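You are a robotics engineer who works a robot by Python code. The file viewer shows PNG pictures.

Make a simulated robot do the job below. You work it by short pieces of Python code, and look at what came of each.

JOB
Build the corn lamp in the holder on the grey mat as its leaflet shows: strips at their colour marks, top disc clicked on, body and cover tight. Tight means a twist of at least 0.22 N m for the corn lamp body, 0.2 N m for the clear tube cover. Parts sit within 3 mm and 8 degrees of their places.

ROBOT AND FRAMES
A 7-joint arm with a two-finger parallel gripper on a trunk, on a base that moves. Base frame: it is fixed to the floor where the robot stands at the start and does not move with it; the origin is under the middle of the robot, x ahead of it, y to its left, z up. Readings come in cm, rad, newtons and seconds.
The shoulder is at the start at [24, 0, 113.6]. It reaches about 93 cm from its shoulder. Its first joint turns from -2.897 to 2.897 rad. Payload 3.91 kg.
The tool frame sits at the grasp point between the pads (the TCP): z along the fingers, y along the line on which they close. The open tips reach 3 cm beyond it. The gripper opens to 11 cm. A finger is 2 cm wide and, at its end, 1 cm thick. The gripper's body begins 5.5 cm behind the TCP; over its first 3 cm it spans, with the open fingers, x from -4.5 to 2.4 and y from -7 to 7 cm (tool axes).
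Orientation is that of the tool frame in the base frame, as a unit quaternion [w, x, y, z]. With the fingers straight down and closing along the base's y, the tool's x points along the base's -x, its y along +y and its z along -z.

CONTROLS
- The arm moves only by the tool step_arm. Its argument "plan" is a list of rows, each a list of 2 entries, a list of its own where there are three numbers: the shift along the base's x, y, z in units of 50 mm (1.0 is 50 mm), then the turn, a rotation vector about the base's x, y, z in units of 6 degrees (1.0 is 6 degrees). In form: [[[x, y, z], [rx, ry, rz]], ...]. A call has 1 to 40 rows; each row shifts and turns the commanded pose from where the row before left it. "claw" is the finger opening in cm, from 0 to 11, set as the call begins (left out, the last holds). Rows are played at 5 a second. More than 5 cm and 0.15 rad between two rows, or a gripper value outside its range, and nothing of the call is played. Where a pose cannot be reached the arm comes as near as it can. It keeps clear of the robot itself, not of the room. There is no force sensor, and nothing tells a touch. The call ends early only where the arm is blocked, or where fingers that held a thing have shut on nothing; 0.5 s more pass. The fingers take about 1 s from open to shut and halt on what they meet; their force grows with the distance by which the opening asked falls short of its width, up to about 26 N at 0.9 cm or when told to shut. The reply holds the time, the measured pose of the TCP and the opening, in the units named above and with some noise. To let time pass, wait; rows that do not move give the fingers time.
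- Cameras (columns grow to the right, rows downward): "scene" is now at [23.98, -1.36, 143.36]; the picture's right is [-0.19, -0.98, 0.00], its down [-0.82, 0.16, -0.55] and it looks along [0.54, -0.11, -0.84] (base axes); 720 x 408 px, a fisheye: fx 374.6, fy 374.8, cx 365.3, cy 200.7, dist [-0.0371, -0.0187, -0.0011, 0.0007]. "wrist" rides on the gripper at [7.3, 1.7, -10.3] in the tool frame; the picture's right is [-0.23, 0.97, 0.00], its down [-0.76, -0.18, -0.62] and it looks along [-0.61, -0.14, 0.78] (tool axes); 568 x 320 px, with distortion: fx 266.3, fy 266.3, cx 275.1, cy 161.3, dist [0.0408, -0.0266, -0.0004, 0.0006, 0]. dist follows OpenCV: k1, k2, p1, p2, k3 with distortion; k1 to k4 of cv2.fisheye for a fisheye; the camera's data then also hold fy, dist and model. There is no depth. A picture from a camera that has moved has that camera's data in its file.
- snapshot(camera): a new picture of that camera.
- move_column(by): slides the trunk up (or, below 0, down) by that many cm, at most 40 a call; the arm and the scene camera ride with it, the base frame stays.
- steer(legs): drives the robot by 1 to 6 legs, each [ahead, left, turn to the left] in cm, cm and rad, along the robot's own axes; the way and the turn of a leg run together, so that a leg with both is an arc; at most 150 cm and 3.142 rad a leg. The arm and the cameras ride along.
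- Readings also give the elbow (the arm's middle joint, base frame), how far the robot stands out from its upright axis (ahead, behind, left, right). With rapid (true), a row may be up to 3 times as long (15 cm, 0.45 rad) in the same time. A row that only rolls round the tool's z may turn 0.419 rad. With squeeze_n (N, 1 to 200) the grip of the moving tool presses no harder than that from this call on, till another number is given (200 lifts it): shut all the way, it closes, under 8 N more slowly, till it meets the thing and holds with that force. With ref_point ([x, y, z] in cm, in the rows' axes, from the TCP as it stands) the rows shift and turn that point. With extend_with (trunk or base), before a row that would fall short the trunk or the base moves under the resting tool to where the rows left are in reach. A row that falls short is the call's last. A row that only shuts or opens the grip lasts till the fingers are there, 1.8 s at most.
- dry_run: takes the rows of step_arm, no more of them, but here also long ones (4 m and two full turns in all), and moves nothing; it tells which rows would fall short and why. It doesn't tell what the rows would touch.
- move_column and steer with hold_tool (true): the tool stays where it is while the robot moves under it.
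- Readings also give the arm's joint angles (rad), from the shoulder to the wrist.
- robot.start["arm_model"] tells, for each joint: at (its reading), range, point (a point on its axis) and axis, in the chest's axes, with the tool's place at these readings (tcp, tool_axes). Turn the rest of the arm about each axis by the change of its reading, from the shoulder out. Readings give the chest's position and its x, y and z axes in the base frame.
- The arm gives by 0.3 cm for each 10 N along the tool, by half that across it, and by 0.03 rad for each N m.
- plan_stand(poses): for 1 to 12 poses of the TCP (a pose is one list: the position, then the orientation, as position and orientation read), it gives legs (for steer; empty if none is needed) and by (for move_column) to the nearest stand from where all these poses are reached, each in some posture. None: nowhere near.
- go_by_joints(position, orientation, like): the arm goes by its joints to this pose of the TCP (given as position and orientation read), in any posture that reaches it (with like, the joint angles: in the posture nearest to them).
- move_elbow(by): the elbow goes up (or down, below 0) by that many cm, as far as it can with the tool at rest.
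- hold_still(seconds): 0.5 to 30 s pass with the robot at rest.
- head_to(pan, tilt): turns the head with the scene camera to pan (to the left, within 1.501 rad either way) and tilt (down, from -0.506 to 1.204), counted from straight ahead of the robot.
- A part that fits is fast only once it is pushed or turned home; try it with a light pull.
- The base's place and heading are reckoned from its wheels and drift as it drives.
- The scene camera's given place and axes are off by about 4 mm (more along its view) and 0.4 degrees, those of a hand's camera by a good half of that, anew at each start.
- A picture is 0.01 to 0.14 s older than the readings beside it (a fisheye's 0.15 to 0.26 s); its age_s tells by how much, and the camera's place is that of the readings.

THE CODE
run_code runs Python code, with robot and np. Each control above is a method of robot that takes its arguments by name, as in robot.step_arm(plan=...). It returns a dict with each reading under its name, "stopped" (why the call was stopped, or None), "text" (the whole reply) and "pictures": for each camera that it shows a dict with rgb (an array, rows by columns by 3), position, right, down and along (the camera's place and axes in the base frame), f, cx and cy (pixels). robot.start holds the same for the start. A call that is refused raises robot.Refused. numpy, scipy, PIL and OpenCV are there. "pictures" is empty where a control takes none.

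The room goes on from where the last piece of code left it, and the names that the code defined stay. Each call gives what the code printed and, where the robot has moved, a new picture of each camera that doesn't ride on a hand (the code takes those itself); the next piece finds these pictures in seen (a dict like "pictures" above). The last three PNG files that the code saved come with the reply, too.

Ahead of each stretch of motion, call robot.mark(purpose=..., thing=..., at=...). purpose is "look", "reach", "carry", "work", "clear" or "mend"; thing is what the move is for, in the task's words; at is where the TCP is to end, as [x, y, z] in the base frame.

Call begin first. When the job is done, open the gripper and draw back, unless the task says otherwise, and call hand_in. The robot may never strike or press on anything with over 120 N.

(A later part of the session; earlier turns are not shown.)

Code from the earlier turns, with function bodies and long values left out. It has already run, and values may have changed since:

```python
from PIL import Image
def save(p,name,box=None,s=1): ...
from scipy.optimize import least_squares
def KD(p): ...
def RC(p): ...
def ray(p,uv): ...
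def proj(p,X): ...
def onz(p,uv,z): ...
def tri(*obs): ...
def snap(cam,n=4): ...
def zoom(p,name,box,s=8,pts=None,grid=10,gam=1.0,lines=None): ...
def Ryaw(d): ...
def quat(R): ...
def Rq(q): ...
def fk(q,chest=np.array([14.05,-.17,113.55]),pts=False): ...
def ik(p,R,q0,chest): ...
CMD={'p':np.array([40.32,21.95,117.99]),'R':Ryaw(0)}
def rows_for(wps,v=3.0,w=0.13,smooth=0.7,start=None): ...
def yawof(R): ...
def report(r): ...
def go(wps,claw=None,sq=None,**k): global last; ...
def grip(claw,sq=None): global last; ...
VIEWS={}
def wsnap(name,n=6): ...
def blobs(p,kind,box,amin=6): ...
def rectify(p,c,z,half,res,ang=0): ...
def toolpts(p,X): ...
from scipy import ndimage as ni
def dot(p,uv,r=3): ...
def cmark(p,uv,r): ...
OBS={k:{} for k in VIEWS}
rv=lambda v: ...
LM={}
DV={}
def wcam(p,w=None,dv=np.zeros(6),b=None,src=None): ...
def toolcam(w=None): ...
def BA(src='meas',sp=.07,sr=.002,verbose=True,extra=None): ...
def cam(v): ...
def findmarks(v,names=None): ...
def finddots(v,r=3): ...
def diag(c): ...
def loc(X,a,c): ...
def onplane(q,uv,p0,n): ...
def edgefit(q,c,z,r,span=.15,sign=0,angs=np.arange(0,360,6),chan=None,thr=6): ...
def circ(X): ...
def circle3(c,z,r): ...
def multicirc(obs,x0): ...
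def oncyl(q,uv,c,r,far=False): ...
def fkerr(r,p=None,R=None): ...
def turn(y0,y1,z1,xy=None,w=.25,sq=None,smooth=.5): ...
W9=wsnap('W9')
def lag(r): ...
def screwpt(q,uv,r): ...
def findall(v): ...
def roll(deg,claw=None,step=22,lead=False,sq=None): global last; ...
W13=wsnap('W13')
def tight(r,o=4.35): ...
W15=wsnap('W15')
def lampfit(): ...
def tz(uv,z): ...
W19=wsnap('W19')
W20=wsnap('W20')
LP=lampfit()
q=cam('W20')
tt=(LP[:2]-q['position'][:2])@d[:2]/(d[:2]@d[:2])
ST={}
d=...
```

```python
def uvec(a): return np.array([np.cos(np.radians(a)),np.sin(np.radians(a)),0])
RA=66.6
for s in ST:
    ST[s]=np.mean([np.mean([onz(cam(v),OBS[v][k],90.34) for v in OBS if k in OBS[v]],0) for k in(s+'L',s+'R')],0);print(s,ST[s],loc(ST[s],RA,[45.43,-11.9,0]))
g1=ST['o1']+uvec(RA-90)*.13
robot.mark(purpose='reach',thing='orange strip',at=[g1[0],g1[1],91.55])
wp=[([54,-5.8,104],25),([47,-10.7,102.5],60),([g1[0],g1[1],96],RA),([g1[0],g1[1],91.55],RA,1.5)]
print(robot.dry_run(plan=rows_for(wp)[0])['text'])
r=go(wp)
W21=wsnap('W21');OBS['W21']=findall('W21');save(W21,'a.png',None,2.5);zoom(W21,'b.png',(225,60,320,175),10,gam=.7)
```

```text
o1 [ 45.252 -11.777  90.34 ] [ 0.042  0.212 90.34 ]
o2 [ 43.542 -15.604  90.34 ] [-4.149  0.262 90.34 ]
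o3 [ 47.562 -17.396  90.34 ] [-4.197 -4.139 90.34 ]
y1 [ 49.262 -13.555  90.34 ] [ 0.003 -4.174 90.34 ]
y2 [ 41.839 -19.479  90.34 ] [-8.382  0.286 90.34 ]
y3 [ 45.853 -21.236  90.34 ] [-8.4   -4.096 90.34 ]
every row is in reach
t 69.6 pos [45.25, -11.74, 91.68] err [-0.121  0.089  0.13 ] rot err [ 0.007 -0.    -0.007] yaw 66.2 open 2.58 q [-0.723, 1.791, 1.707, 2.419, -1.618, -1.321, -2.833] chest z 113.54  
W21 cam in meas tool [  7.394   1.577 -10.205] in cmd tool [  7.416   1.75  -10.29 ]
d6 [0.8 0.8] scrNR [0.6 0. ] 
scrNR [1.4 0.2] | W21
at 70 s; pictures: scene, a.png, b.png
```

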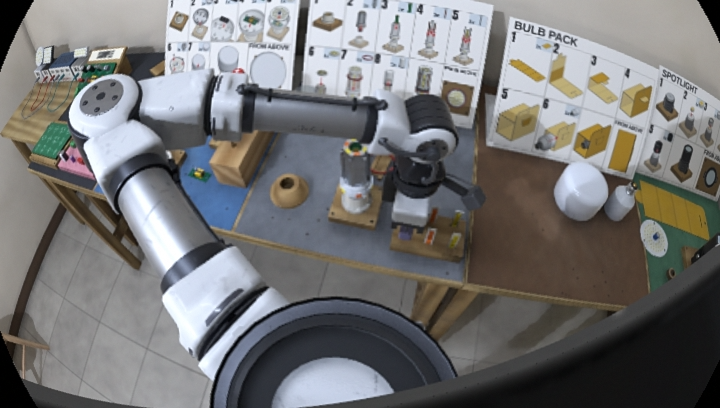

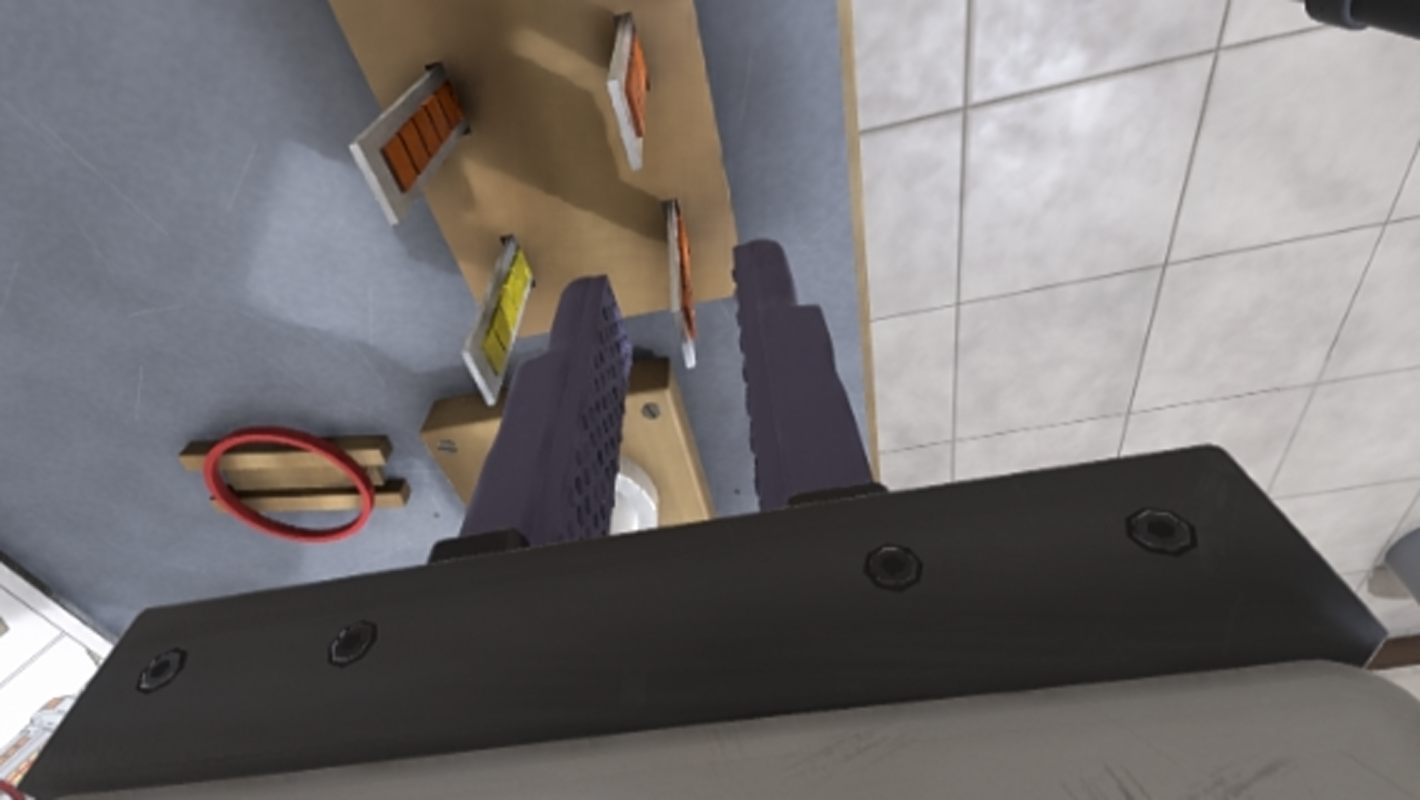

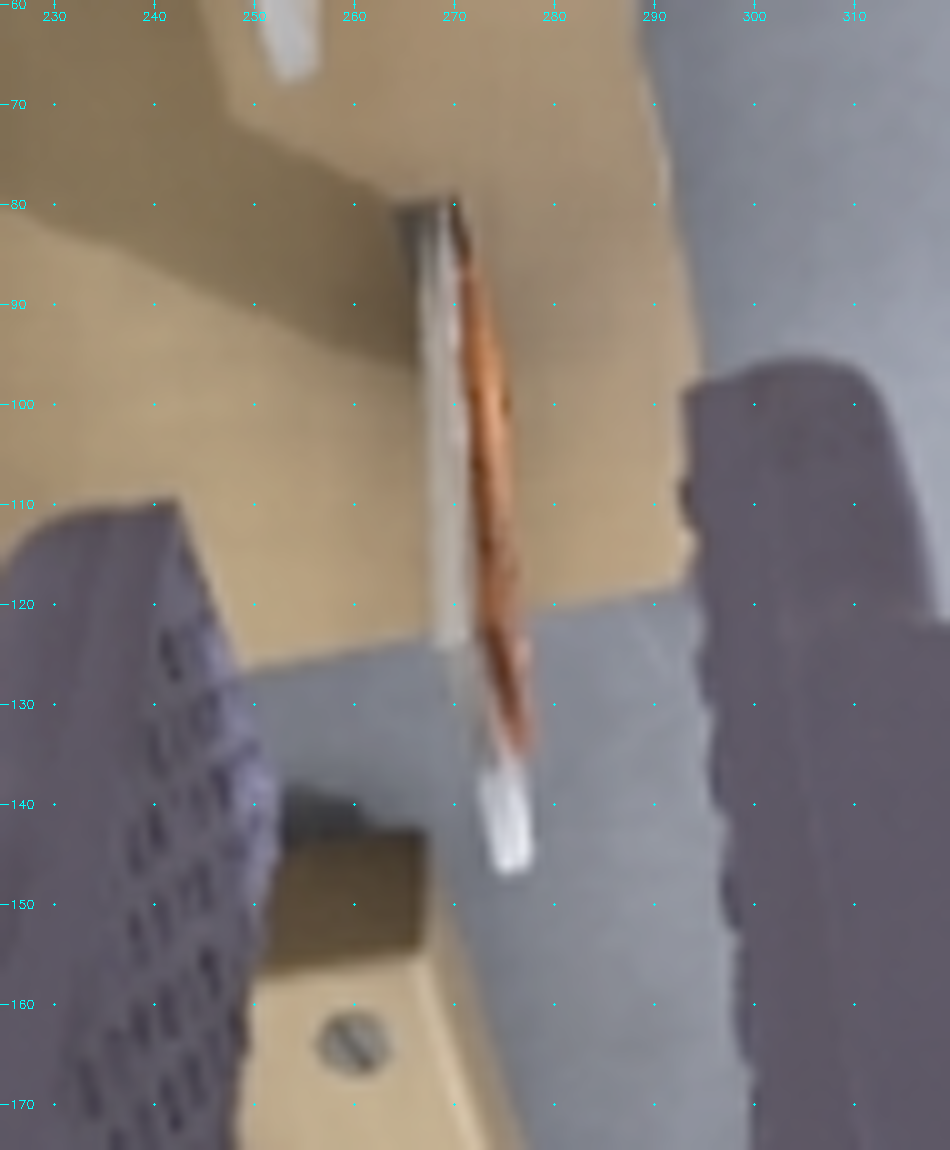

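```python
OBS['W21'].update(o1L=(275.9,146.9),o1R=(270.1,124.2),o2L=(254.2,67.6))
t=toolcam();q=cam('W21');zt=q['T'][2]-90.34
print(zt,onz(t,(275.9,146.9),zt),onz(t,(270.1,124.2),zt),onz(t,(273.8,146.9),zt),onz(t,(277.9,146.5),zt))
zs=q['T'][2]-84.95
print(onz(t,(263.8,80),zs),onz(t,(270.7,79),zs),onz(t,(268,81),zs))
```

```text
1.3400000000000034 [-0.718  0.096  1.34 ] [0.683 0.123 1.34 ] [-0.693 -0.011  1.34 ] [-0.716  0.204  1.34 ]
[ 0.847 -0.336  6.73 ] [0.812 0.114 6.73 ] [ 0.722 -0.088  6.73 ]
at 70 s; pictures: none, as the robot has not moved
```

```python
r=grip(0,200)
W22=wsnap('W22');zoom(W22,'a.png',(225,60,320,175),10,gam=.7)
TH=180+LP[3];pt=LP[:3]+uvec(TH)*2.02
robot.mark(purpose='carry',thing='orange strip',at=[pt[0],pt[1],102.9])
wp=[([g1[0],g1[1],95],RA,1.3),([g1[0]+.5,g1[1]+.4,103],RA+4),([pt[0]-2.5,pt[1]-2,110],TH-93),([pt[0],pt[1],109.5],TH-90,2)]
r=go(wp)
W23=wsnap('W23');OBS['W23']=findall('W23');zoom(W23,'b.png',(205,25,310,155),9,gam=.7)
S23=snap('scene',6);VIEWS['S23']=S23;zoom(S23,'c.png',(325,95,390,185),12,gam=.7)
```

```text
t 70.6 pos [45.26, -11.75, 91.67] err [-0.111  0.079  0.12 ] rot err [ 0.006  0.002 -0.007] yaw 66.2 open 0.16 q [-0.723, 1.791, 1.707, 2.419, -1.618, -1.321, -2.833] chest z 113.53  
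W22 cam in meas tool [  7.411   1.588 -10.191] in cmd tool [  7.421   1.737 -10.28 ]
t 73.5 pos [53.04, -5.09, 109.4] err [-0.094 -0.157 -0.1  ] rot err [ 0.003  0.006 -0.005] yaw 87.1 open 0.16 q [-0.97, 1.944, 1.288, 2.147, -2.037, -1.593, -2.754] chest z 113.61  
W23 cam in meas tool [  7.307   1.739 -10.42 ] in cmd tool [  7.487   1.804 -10.31 ]
d3 [ 0.1 -1.7] d4 [ 0.  -1.6] d5 [ 0.  -1.8] d6 [ 0.  -1.8] d7 [ 0.  -1.6] 
| W23
at 74 s; pictures: scene, a.png, b.png, c.png
```

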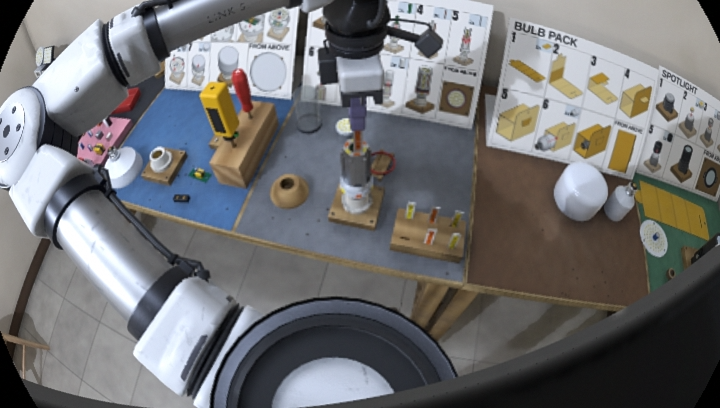

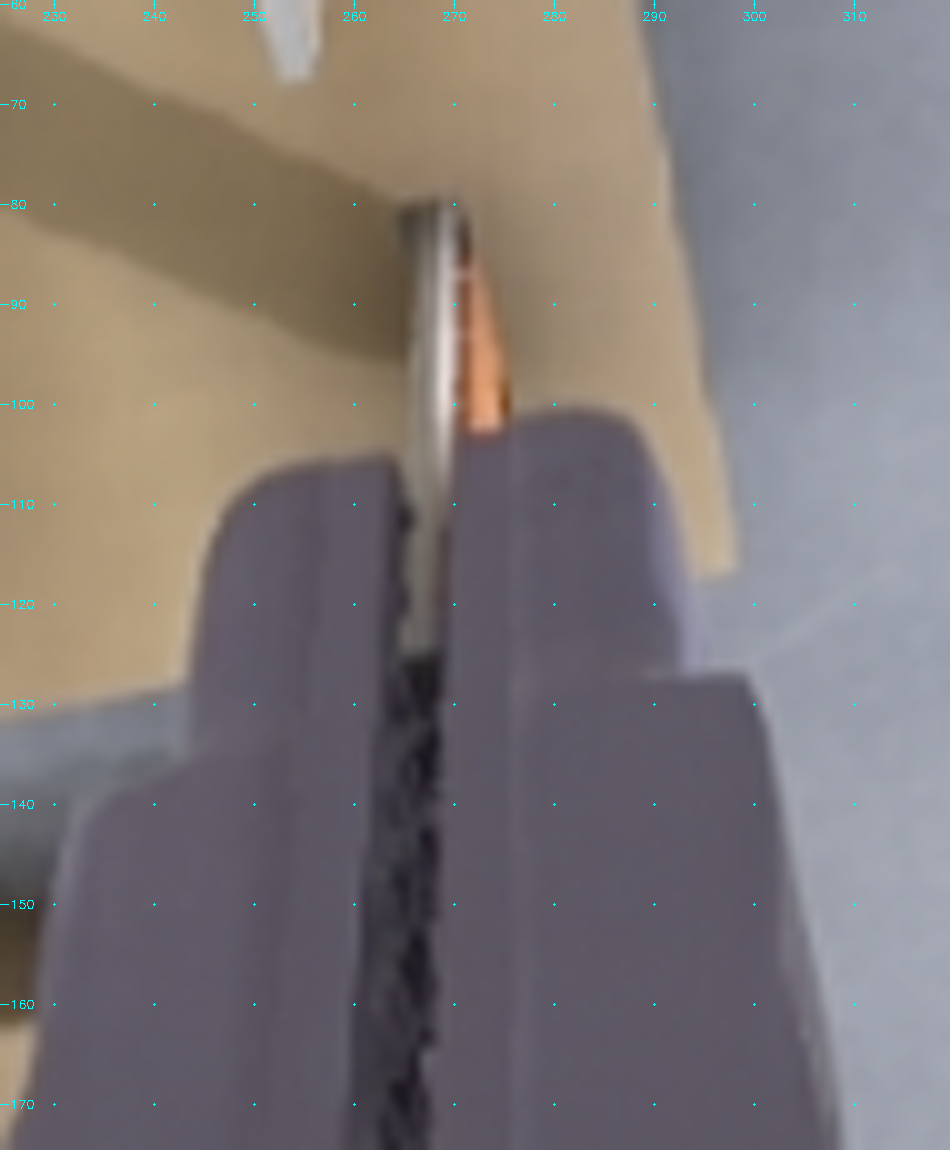

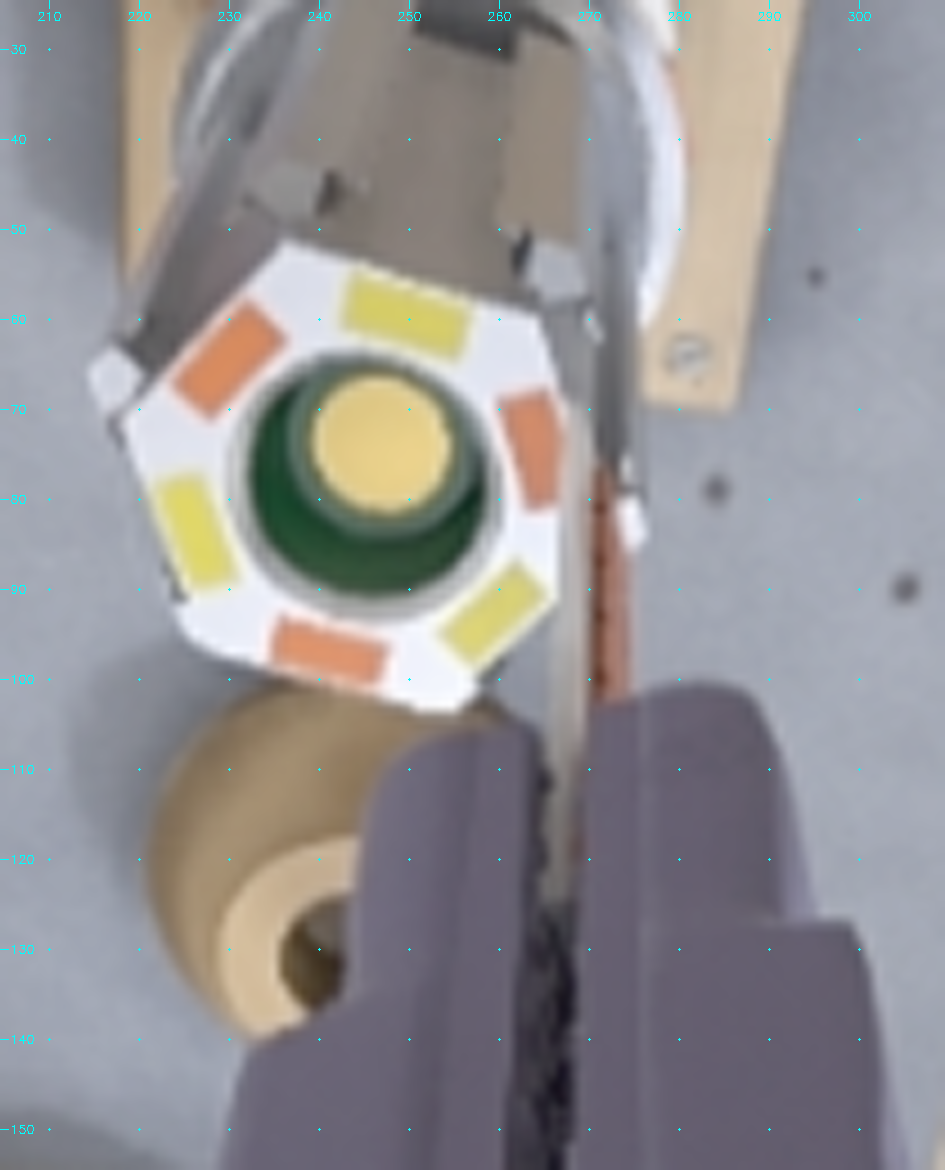

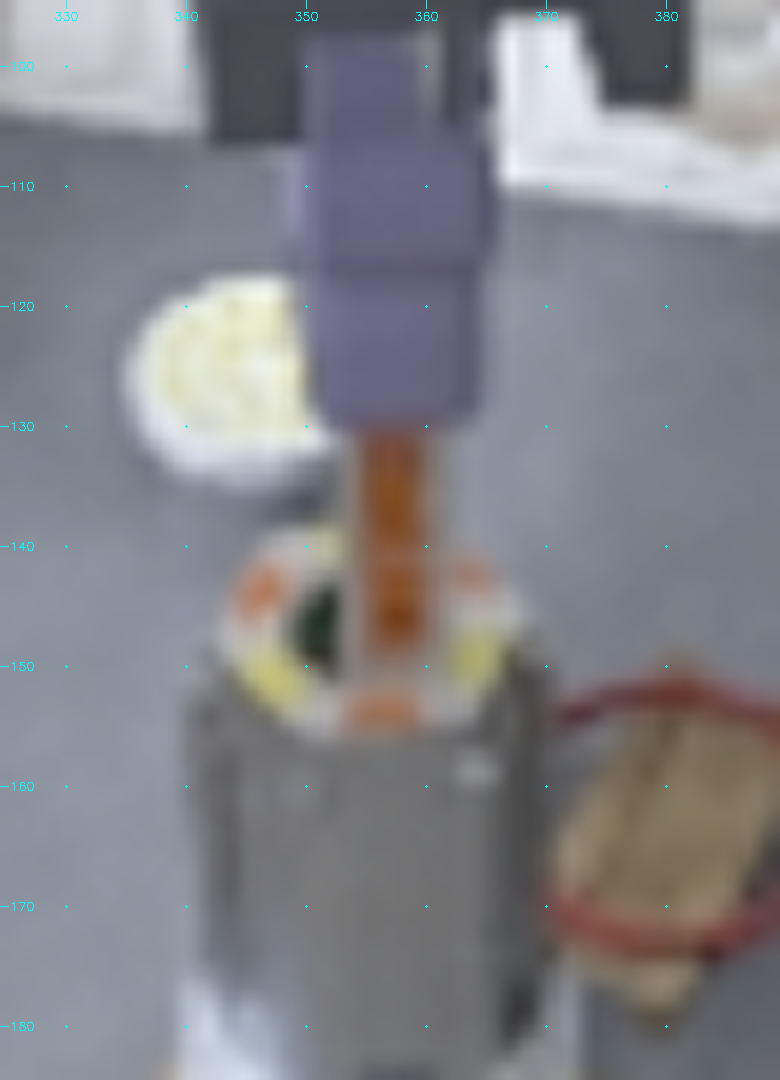

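```python
def markedges(q,span=.16):
    im=q['rgb'].astype(float);g=im[...,0]-im[...,2];out=[]
    for k in range(6):
        n=uvec(60*k+LP[3]);tg=uvec(60*k+LP[3]+90);c=LP[:3]+n*LP[4]
        for nn,h,tt,ls in((n,.25,tg,(-.35,-.12,.12,.35)),(-n,.25,tg,(-.35,-.12,.12,.35)),(tg,.5,n,(-.1,.1)),(-tg,.5,n,(-.1,.1))):
            for l in ls:
                X0=c+nn*h+tt*l;s_=np.linspace(-span,span,33);uv=proj(q,X0+s_[:,None]*nn)
                s=ni.map_coordinates(g,uv.T[::-1],order=1,mode='nearest')
                hi,lo=s[:4].mean(),s[-4:].mean()
                if hi-lo<25 or lo>.45*hi:continue
                f=np.clip((s-lo)/(hi-lo),0,1);e=-span+(f.sum()-.5)*2*span/32
                out.append((X0,nn,proj(q,X0+e*nn),k))
    return out
def locate(v,verbose=True):
    p=VIEWS[v];dv=DV.get(v,np.zeros(6)).copy();ob={k:x for k,x in OBS.get(v,{}).items() if k in LM}
    E=[]
    def f(dv):
        q=wcam(p,dv=dv);o=[dv/([.1]*3+[.002]*3)]
        if ob:o.append((proj(q,np.array([LM[k] for k in ob]))-np.array(list(ob.values()))).ravel()/.25)
        if E:
            X=onz(q,np.array([e[2] for e in E]),LP[2]);o.append(np.array([(x-e[0])@e[1] for x,e in zip(X,E)])/.025)
        return np.concatenate(o)
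    dv=least_squares(f,dv,loss='cauchy',f_scale=4).x
    for sp in(.22,.17,.15):
        E=markedges(wcam(p,dv=dv),sp)
        if len(E)<6:E=[]
        s=least_squares(f,dv,loss='soft_l1');dv=s.x
    DV[v]=dv;q=cam(v)
    if verbose:print(v,'dv',dv*[1,1,1,100,100,100],'edges',len(E),'rms',s.fun.std().round(2))
    return q
def chan(q,TH,r=1.95):
    X=LP[:3]+uvec(TH)*r+[0,0,-.8];x=(X-q['T'])@q['RT'];print('mouth in tool',x,'vertical in tool',np.array([0,0,-1])@q['RT'],'yaw diff',(yawof(q['RT'])+90-TH+90)%180-90);return x
q=locate('W23');chan(q,TH)
t=toolcam()
def ty(uv,y): return onplane(t,uv,np.array([0,y,0]),np.array([0,1.,0]))
def tx(uv,x): return onplane(t,uv,np.array([x,0,0]),np.array([1.,0,0]))
print(onz(t,(264.5,125),1.34),onz(t,(268.5,124.5),1.34))
def hexl(q,TH):
    n=uvec(TH);tg=uvec(TH+90);c=LP[:3];L=[proj(q,np.array([c+uvec(LP[3]+30+60*k)*1.79/np.cos(np.pi/6) for k in range(7)]))]
    for s in(-1,1):L.append(proj(q,np.array([c+n*a+tg*s*b+[0,0,-.8] for a,b in((1.79,.9),(2.18,.9),(2.18,.55),(2.1,.55))])))
    return L
qs=cam('S23');n=uvec(TH)
for uv in((353,152),(361.5,152),(357.3,148),(357.3,131),(356.3,153.6)):print(uv,loc(onplane(qs,uv,LP[:3]+n*2.25,n),TH,LP[:3]))
print(proj(qs,LP[:3]+n*1.51))
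zoom(W23,'a.png',(250,45,290,95),24,gam=.8,grid=5);zoom(q,'b.png',(250,45,290,95),24,gam=.8,grid=5,lines=hexl(q,TH)+[proj(t,np.array([[.7,-.1,4],[.7,-.1,8.7],[.7,.1,8.7],[-.7,.1,8.7],[-.7,.1,4]]))])
```

```text
W23 dv [ 0.034  0.165  0.109  0.102 -0.098 -0.031] edges 70 rms 0.5
mouth in tool [ 0.045 -0.181 10.648] vertical in tool [ 0.004 -0.005  1.   ] yaw diff -0.31926927182965414
[ 0.701 -0.157  1.34 ] [0.684 0.042 1.34 ]
(353, 152) [ 2.25  -0.581  1.292]
(361.5, 152) [2.25  0.701 1.083]
(357.3, 148) [2.25  0.076 2.092]
(357.3, 131) [2.25  0.115 5.716]
(356.3, 153.6) [ 2.25  -0.09   0.842]
[356.334 153.486]
at 74 s; pictures: a.png, b.png
```

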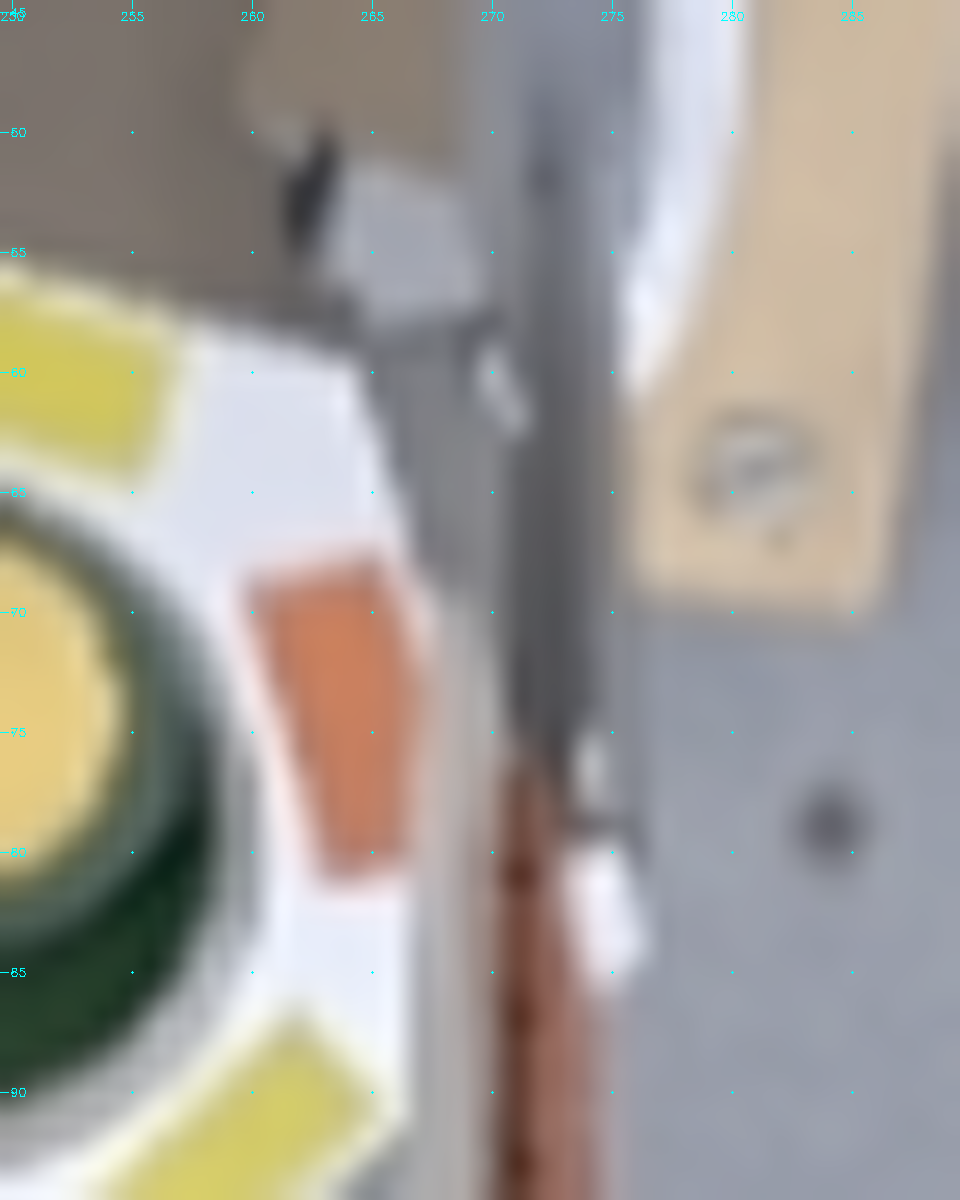

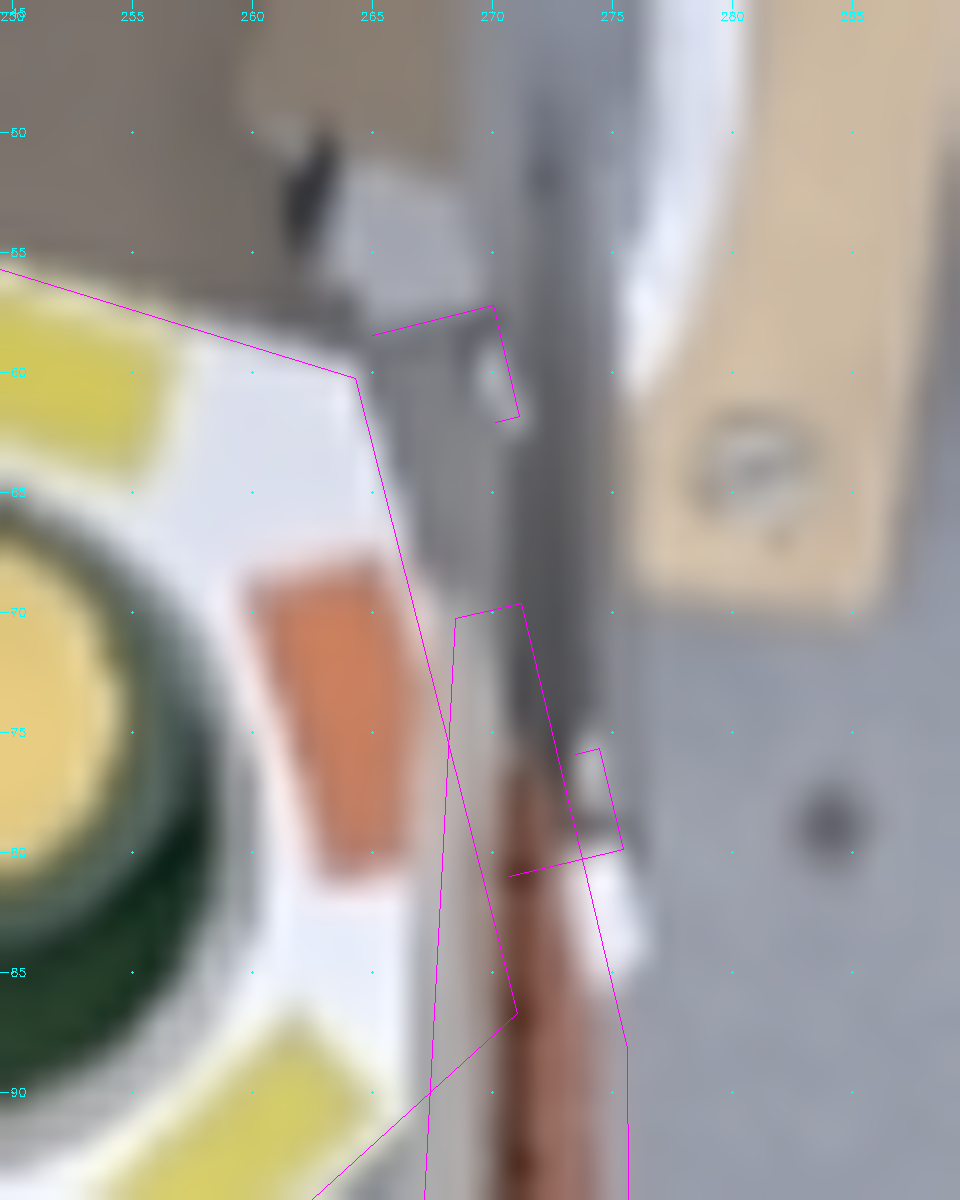

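```python
SB=np.array([0.0,-0.06,8.78])
def tmove(*ds,v=.6,smooth=0,**k):
    return go([(CMD['p']+CMD['R']@np.array(d,float),CMD['R']) for d in ds],v=v,smooth=smooth,**k)
NV=[24]
def look(name='a.png',box=(235,45,300,135),s=12,n=6):
    v='W%d'%NV[0];NV[0]+=1;wsnap(v,n);OBS2[v]=OBS[v]=findall(v);q=locate(v);del OBS[v]
    x=chan(q,TH);print('need',x-SB)
    if name:zoom(q,name,box,s,gam=.75,grid=10)
    return q,x-SB
OBS2={}
r=tmove([.03,-.06,1.45])
q,need=look()
```

```text
t 74.6 pos [53.1, -4.93, 107.96] err [-0.092  0.036 -0.09 ] rot err [ 0.003  0.006 -0.005] yaw 87.1 open 0.16 q [-0.963, 1.929, 1.318, 2.162, -2.007, -1.573, -2.765] chest z 113.61  
W24 cam in meas tool [  7.415   1.703 -10.44 ] in cmd tool [  7.403   1.776 -10.34 ]
d3 [0.4 0.1] d4 [ 0.4 -0.1] d5 [1.  0.1] d6 [0.5 0. ] d7 [ 0.8 -0.3] 
| W24
W24 dv [ 0.016 -0.083  0.108  0.069 -0.133 -0.057] edges 69 rms 0.54
mouth in tool [-0.05  -0.125  9.207] vertical in tool [ 0.003 -0.004  1.   ] yaw diff -0.3340950216393139
need [-0.05  -0.065  0.427]
at 75 s; pictures: scene, a.png
```

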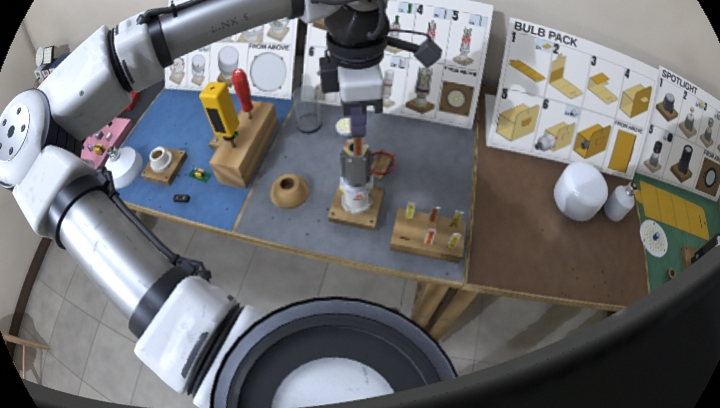

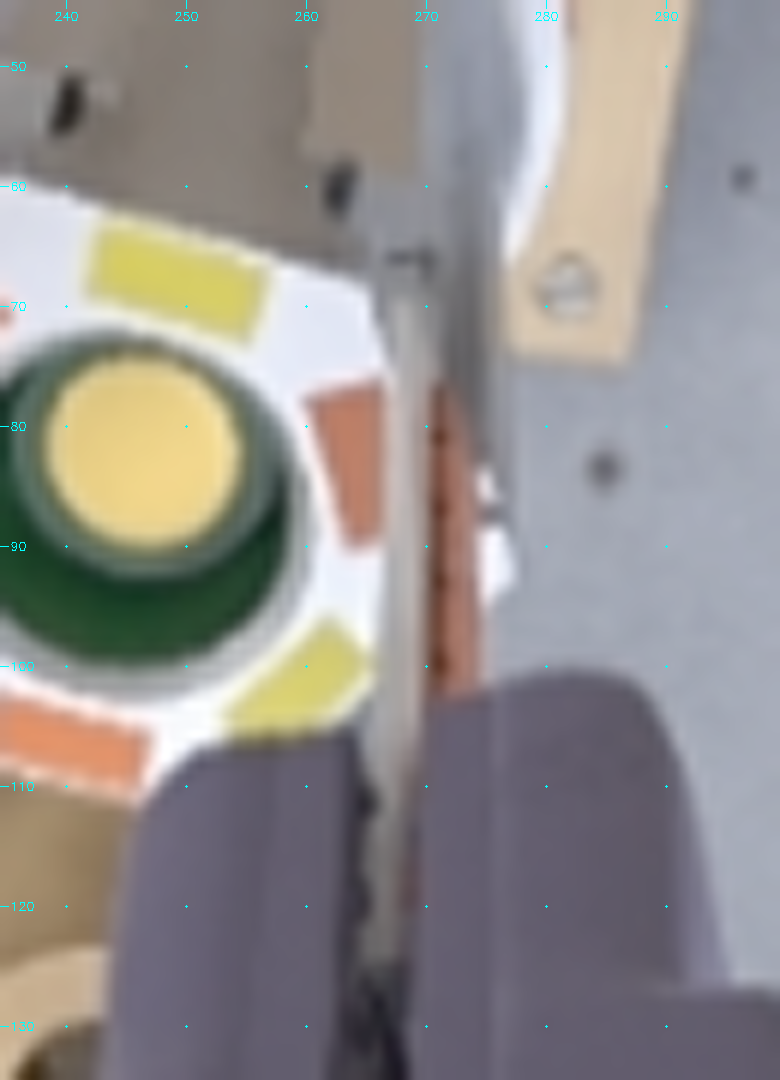

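```python
r=tmove([-.04,-.11,.1],[-.04,-.11,1.4],v=.2)
q,need=look()
```

```text
t 76.4 pos [53.08, -4.78, 106.61] err [-0.224  0.151 -0.04 ] rot err [-0.    -0.003 -0.005] yaw 87.1 open 0.16 q [-0.97, 1.922, 1.347, 2.183, -1.979, -1.543, -2.766] chest z 113.58  
W25 cam in meas tool [  7.407   1.706 -10.425] in cmd tool [  7.258   2.005 -10.38 ]
d3 [ 0.7 -0.5] d4 [ 0.6 -0.5] d5 [ 0.8 -0.4] d6 [ 0.6 -0.5] d7 [ 0.6 -0.5] scrNL [ 0.3 -0.7] 
| W25
W25 dv [ 0.095 -0.038  0.053  0.206  0.005 -0.01 ] edges 57 rms 0.56
mouth in tool [ 0.133 -0.014  7.803] vertical in tool [0.002 0.003 1.   ] yaw diff -0.307234297164797
need [ 0.133  0.046 -0.977]
at 76 s; pictures: scene, a.png
```

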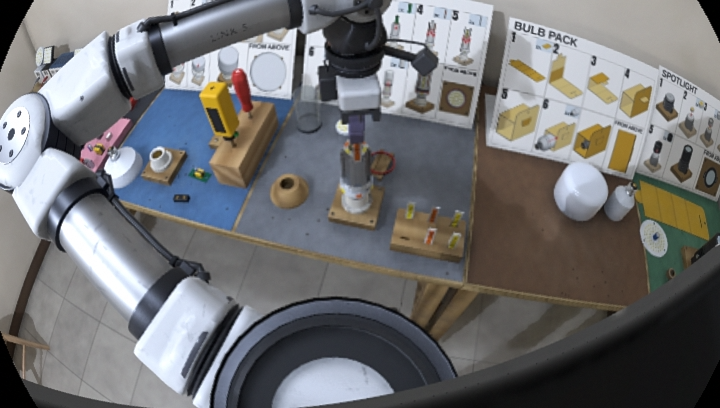

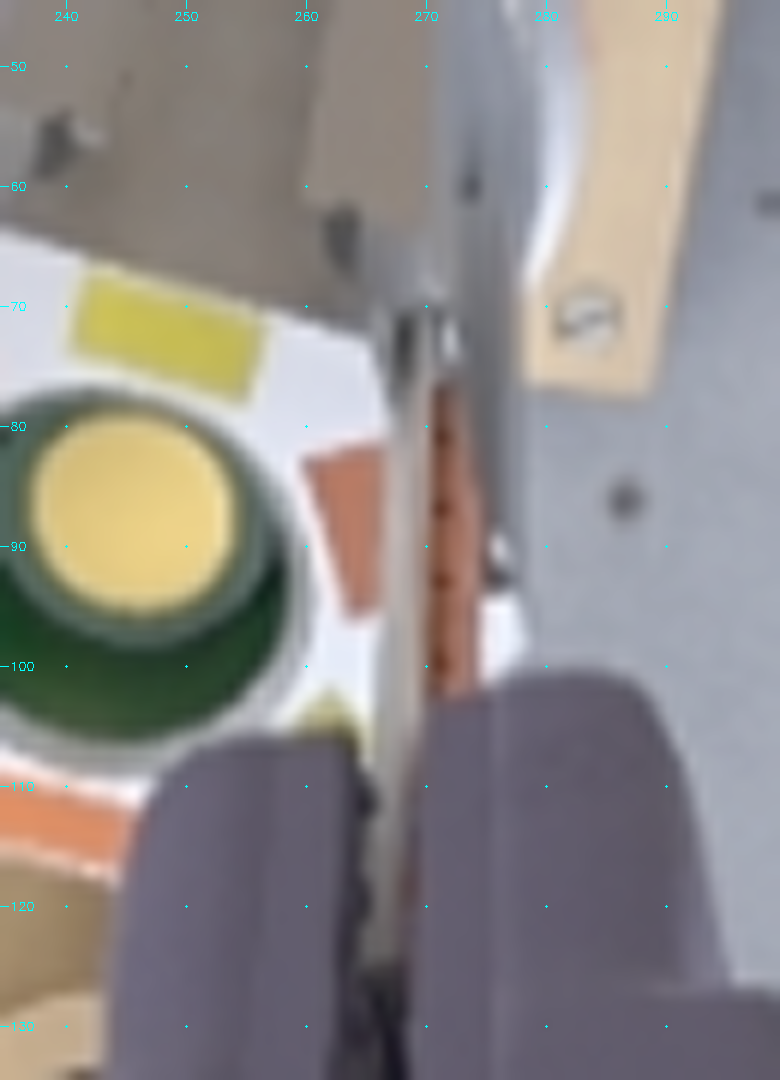

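```python
r=tmove([.1,.04,.6],[.1,.04,3.75],v=.7)
q,need=look()
if need[2]<-4.4:
    robot.mark(purpose='clear',thing='orange strip',at=list(CMD['p']))
    r=grip(2.6)
    q,need=look('b.png',(205,50,315,170),9)
```

```text
t 78.0 pos [53.25, -4.85, 103.04] err [-0.01   0.179  0.14 ] rot err [ 0.     0.003 -0.005] yaw 87.1 open 0.16 q [-0.956, 1.88, 1.429, 2.211, -1.904, -1.497, -2.786] chest z 113.58  
W26 cam in meas tool [  7.528   1.749 -10.385] in cmd tool [  7.34    1.777 -10.53 ]
d4 [-0.2  0.1] d5 [0.  0.2] d6 [-0.2  0.2] d7 [-0.1 -0. ] scrNR [-0.3 -0.5] 
scrNR [-0.2  0.3] | W26
W26 dv [-0.026 -0.061 -0.003  0.19  -0.023  0.013] edges 39 rms 0.46
mouth in tool [0.034 0.008 4.177] vertical in tool [ 0.002 -0.003  1.   ] yaw diff -0.29376938289411214
need [ 0.034  0.068 -4.603]
t 78.9 pos [53.2, -5.1, 102.86] err [-0.06  -0.071 -0.04 ] rot err [-0.001  0.001 -0.005] yaw 87.1 open 2.55 q [-0.953, 1.88, 1.431, 2.213, -1.902, -1.496, -2.789] chest z 113.58  
W27 cam in meas tool [  7.373   1.752 -10.447] in cmd tool [  7.423   1.833 -10.42 ]
d1 [-0.5 -1.3] d2 [-0.4 -1.4] d3 [-0.5 -1.3] d5 [-0.6 -1.4] d6 [-0.5 -1.5] d7 [-0.5 -1.1] scrNL [-0.2 -2.2] scrNR [-0.8 -2.4] 
scrNR [-0.5 -2. ] | W27
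W27 dv [0.03  0.089 0.056 0.347 0.181 0.011] edges 56 rms 0.69
mouth in tool [-0.065  0.017  4.056] vertical in tool [ 0.002 -0.003  1.   ] yaw diff -0.2953403294324346
need [-0.065  0.077 -4.724]
at 79 s; pictures: scene, a.png, b.png
```

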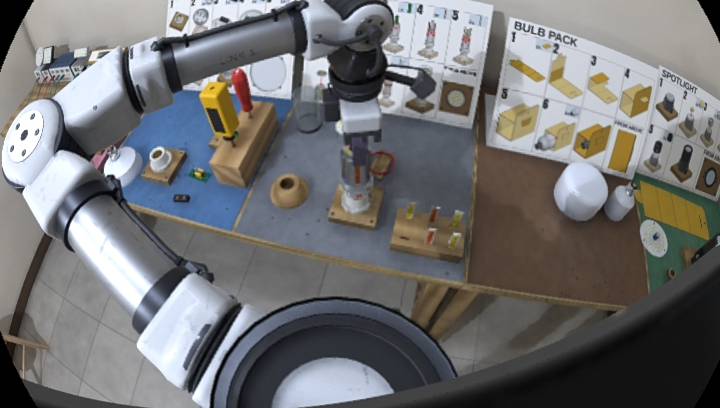

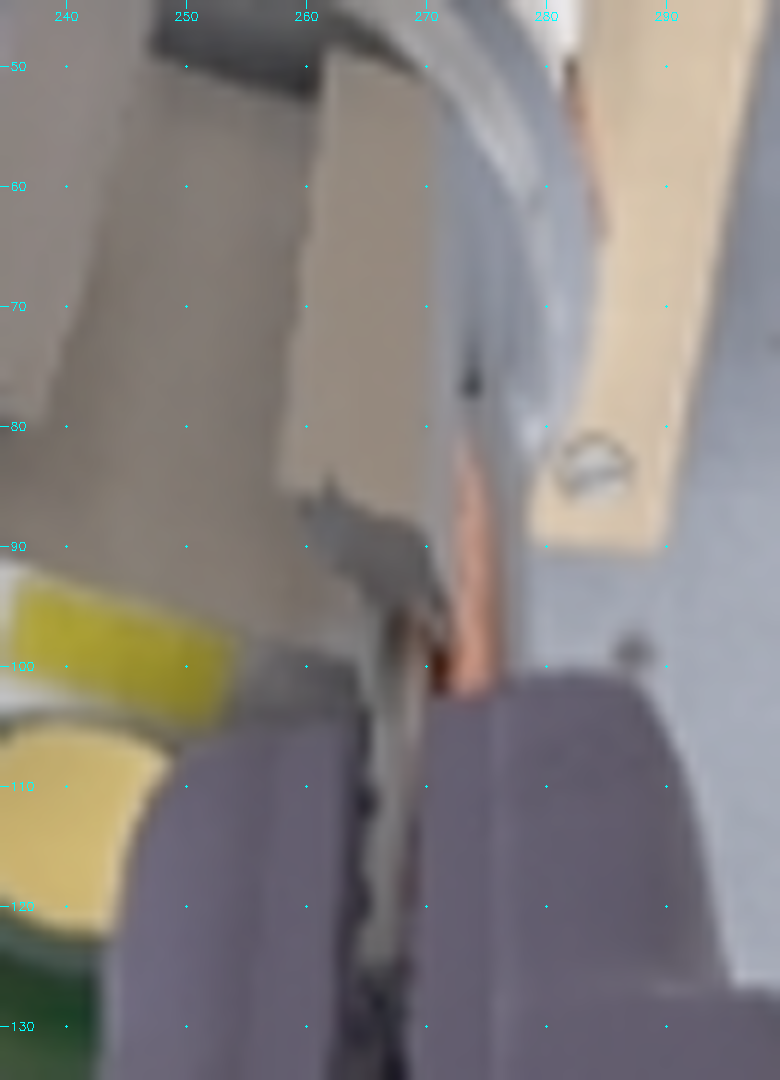

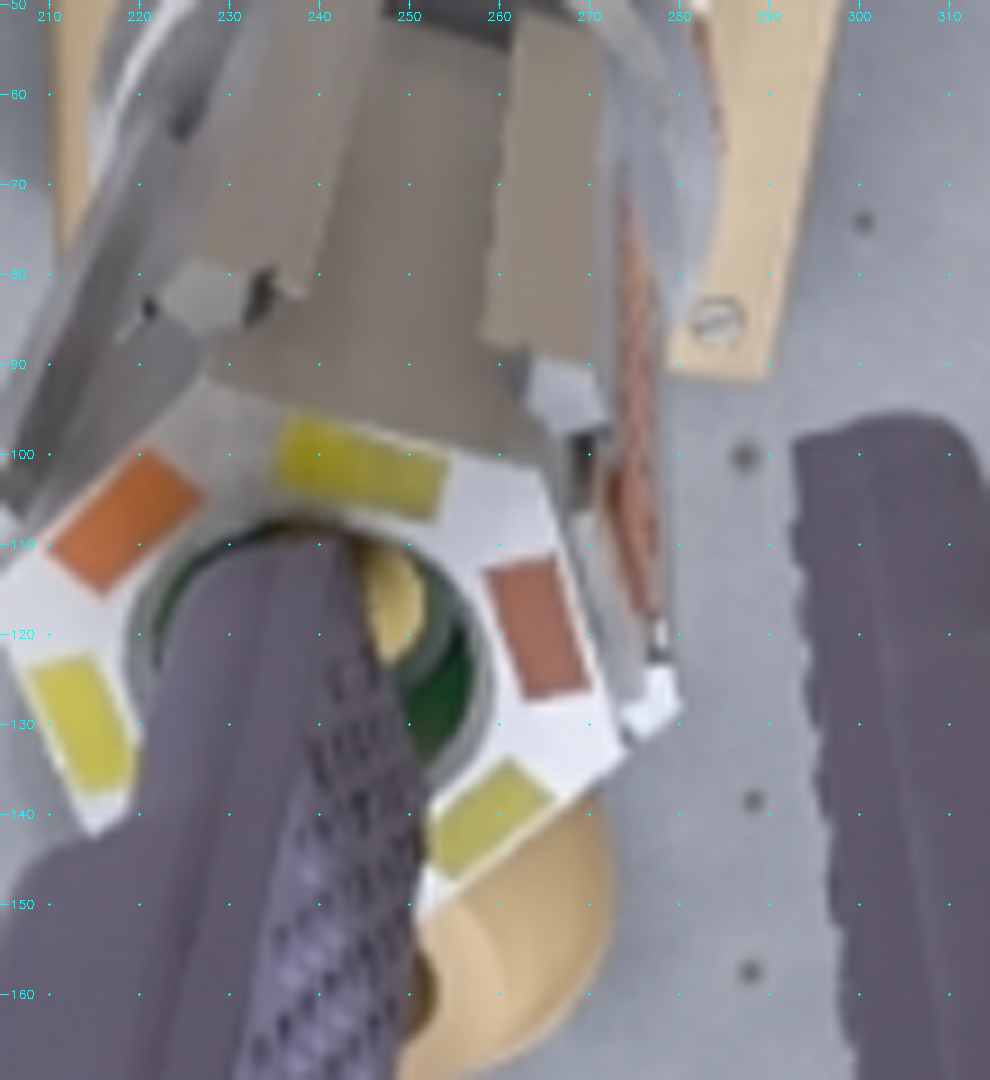

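```python
def striptop(q,uv,TH,side=1): return loc(onplane(q,uv,LP[:3]+uvec(TH+90)*.7*side,uvec(TH+90)),TH,LP[:3])
print('top',striptop(q,(269,106.2),TH))
q21=locate('W21');SL=onz(q21,(267.25,79.5),84.95)+uvec(RA)*.82;print('slot',SL)
def slot(i,j): return SL-uvec(RA)*4.2*i-uvec(RA+90)*4.2*j
for s in ST:print(s,loc(ST[s],RA,SL))
def reach_strip(s,i,j,psi,y0,name):
    global G
    G=slot(i,j)+uvec(RA+90)*.08;G[2]=91.55
    robot.mark(purpose='reach',thing=name,at=list(G))
    p0=CMD['p'];f=lambda a,z:np.r_[(p0+(G-p0)*a)[:2],z];yy=lambda a:y0+(psi-y0)*a
    wp=[(f(.08,104.2),yy(.05)),(f(.5,104.2),yy(.5)),(f(.88,102.5),yy(.92)),(f(1,96),psi),(G,psi,1.5)]
    d=robot.dry_run(plan=rows_for(wp,w=.145)[0])['text'];print(d)
    if 'every row' not in d:return
    r=go(wp,w=.145,claw=2.6)
    v='W%d'%NV[0];NV[0]+=1;p=wsnap(v);t=toolcam();t['rgb']=p['rgb'];zt=p['meas'][0][2]-90.34
    zoom(t,'a.png',(225,60,320,175),9,gam=.7,pts=proj(t,np.array([[.7,0,zt],[-.7,0,zt],[.82,0,zt+5.39]])))
reach_strip('o2',1,0,RA,TH-90,'orange strip')
```

```text
top [ 1.953  0.7   -0.116]
W21 dv [ 0.165  0.008 -0.175 -0.023  0.037  0.172] edges 0 rms 1.45
slot [ 45.458 -11.793  84.95 ]
o1 [-0.068  0.196  5.39 ]
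o2 [-4.258  0.245  5.39 ]
o3 [-4.307 -4.156  5.39 ]
y1 [-0.106 -4.191  5.39 ]
y2 [-8.491  0.269  5.39 ]
y3 [-8.51  -4.112  5.39 ]
every row is in reach
t 81.8 pos [43.66, -15.7, 91.78] err [-0.057 -0.084  0.23 ] rot err [ 0.004 -0.002 -0.   ] yaw 66.6 open 2.55 q [-0.581, 1.808, 1.717, 2.405, -1.625, -1.304, -2.962] chest z 113.63  
W28 cam in meas tool [  7.245   1.731 -10.133] in cmd tool [  7.39    1.757 -10.33 ]
at 82 s; pictures: scene, a.png
```

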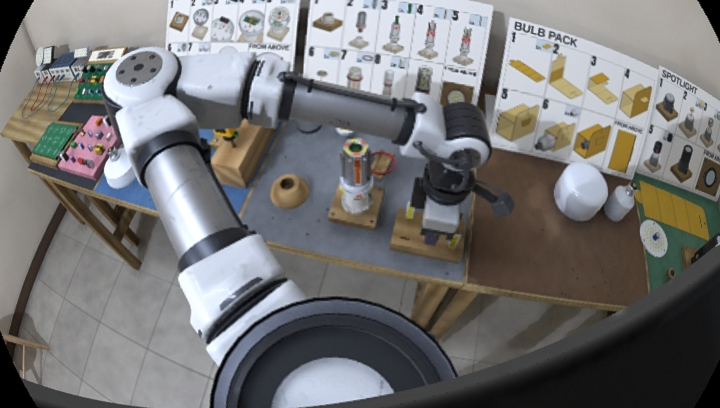

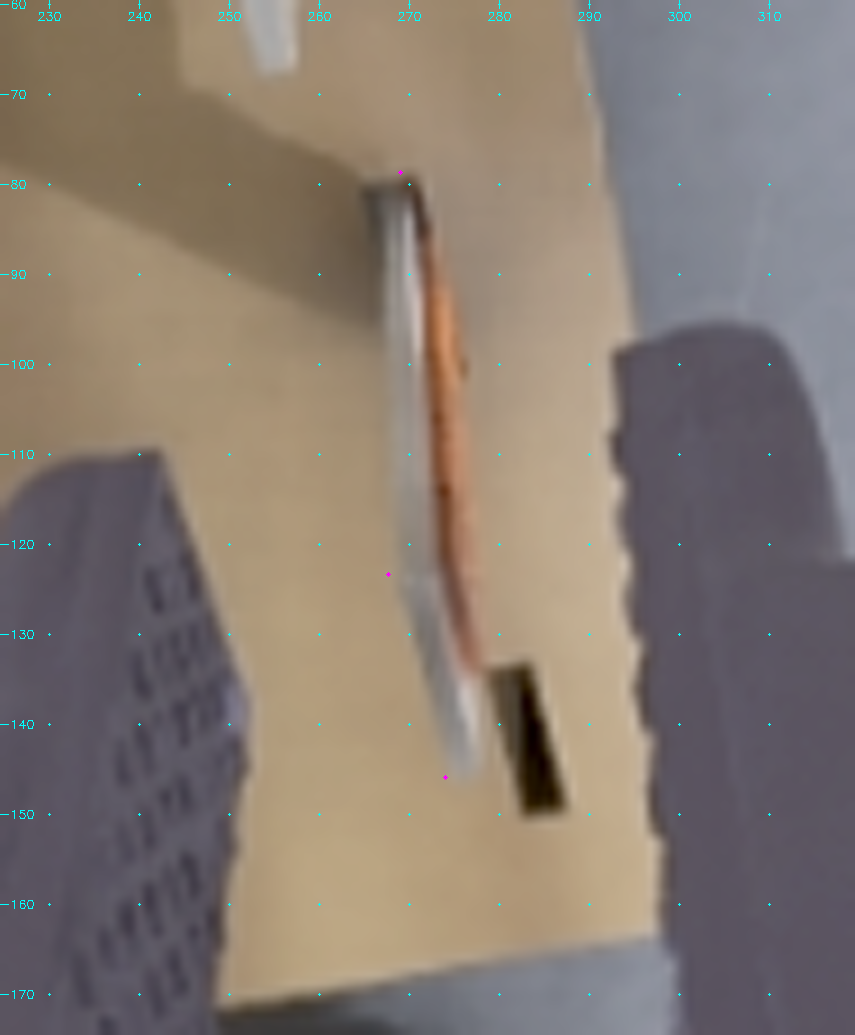

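```python
def carry_strip(th,psi0,psi1,name,side=1):
    global TH,SB
    TH=th+LP[3];SB=np.array([0,-.06*side,8.78])
    r=grip(0,200)
    assert r['opening']>.08
    pt=LP[:3]+uvec(TH)*2.22
    robot.mark(purpose='carry',thing=name,at=[pt[0],pt[1],102.9])
    f=lambda a,z:np.r_[(G+(pt-G)*a)[:2],z];yy=lambda a:psi0+(psi1-psi0)*a
    wp=[(f(0,95),psi0,1.3),(f(0,100),yy(.04)),(f(.2,110),yy(.4)),(f(.6,110.5),yy(.7)),(f(1,110.2),psi1),(f(1,108.1),psi1,.7)]
    d=robot.dry_run(plan=rows_for(wp,w=.145)[0])['text'];print(d)
    if 'every row' not in d:return
    go(wp,w=.145)
    q,need=look(None);t=toolcam();y=SB[1]
    a=zoom(q,None,(245,50,295,135),12,gam=.75)
    b=zoom(q,None,(245,50,295,135),12,gam=.75,lines=hexl(q,TH)+[proj(t,np.array([[.7,y-.1,1.34],[.7,y-.1,8.78],[.7,y+.1,8.78],[.7,y+.1,1.34],[.7,y-.1,1.34]]))])
    Image.fromarray(np.hstack([a,b])).save('a.png');save(q,'b.png',None,2)
    return q,need
q,need=carry_strip(60,RA,60+LP[3]-90,'orange strip')
```

```text
t 82.5 pos [43.66, -15.7, 91.77] err [-0.057 -0.084  0.22 ] rot err [ 0.004 -0.002 -0.   ] yaw 66.6 open 0.16 q [-0.581, 1.808, 1.717, 2.407, -1.623, -1.302, -2.962] chest z 113.63  
every row is in reach
t 86.9 pos [56.26, -3.1, 108.14] err [-0.088  0.055  0.04 ] rot err [ 0.001  0.002 -0.   ] yaw -32.6 open 0.18 q [-0.942, 1.819, 1.295, 2.072, -1.925, -1.686, -0.616] chest z 113.59  
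W29 cam in meas tool [  7.114   1.615 -10.507] in cmd tool [  7.197   1.621 -10.56 ]
d5 [ 0.  -1.2] d7 [ 0.5 -1.4] scrFL [ 0.1 -1.4] scrNR [-0.1 -1.7] d9 [-0.5 -1.8] 
scrFL [ 0.2 -1.7] scrNR [-0.1 -1.9] | W29
W29 dv [ 0.121 -0.119  0.033 -0.045  0.013  0.024] edges 72 rms 0.45
mouth in tool [ 0.045 -0.224  9.313] vertical in tool [-0.002  0.001  1.   ] yaw diff -0.0015187292647880213
need [ 0.045 -0.164  0.533]
at 87 s; pictures: scene, a.png, b.png
```

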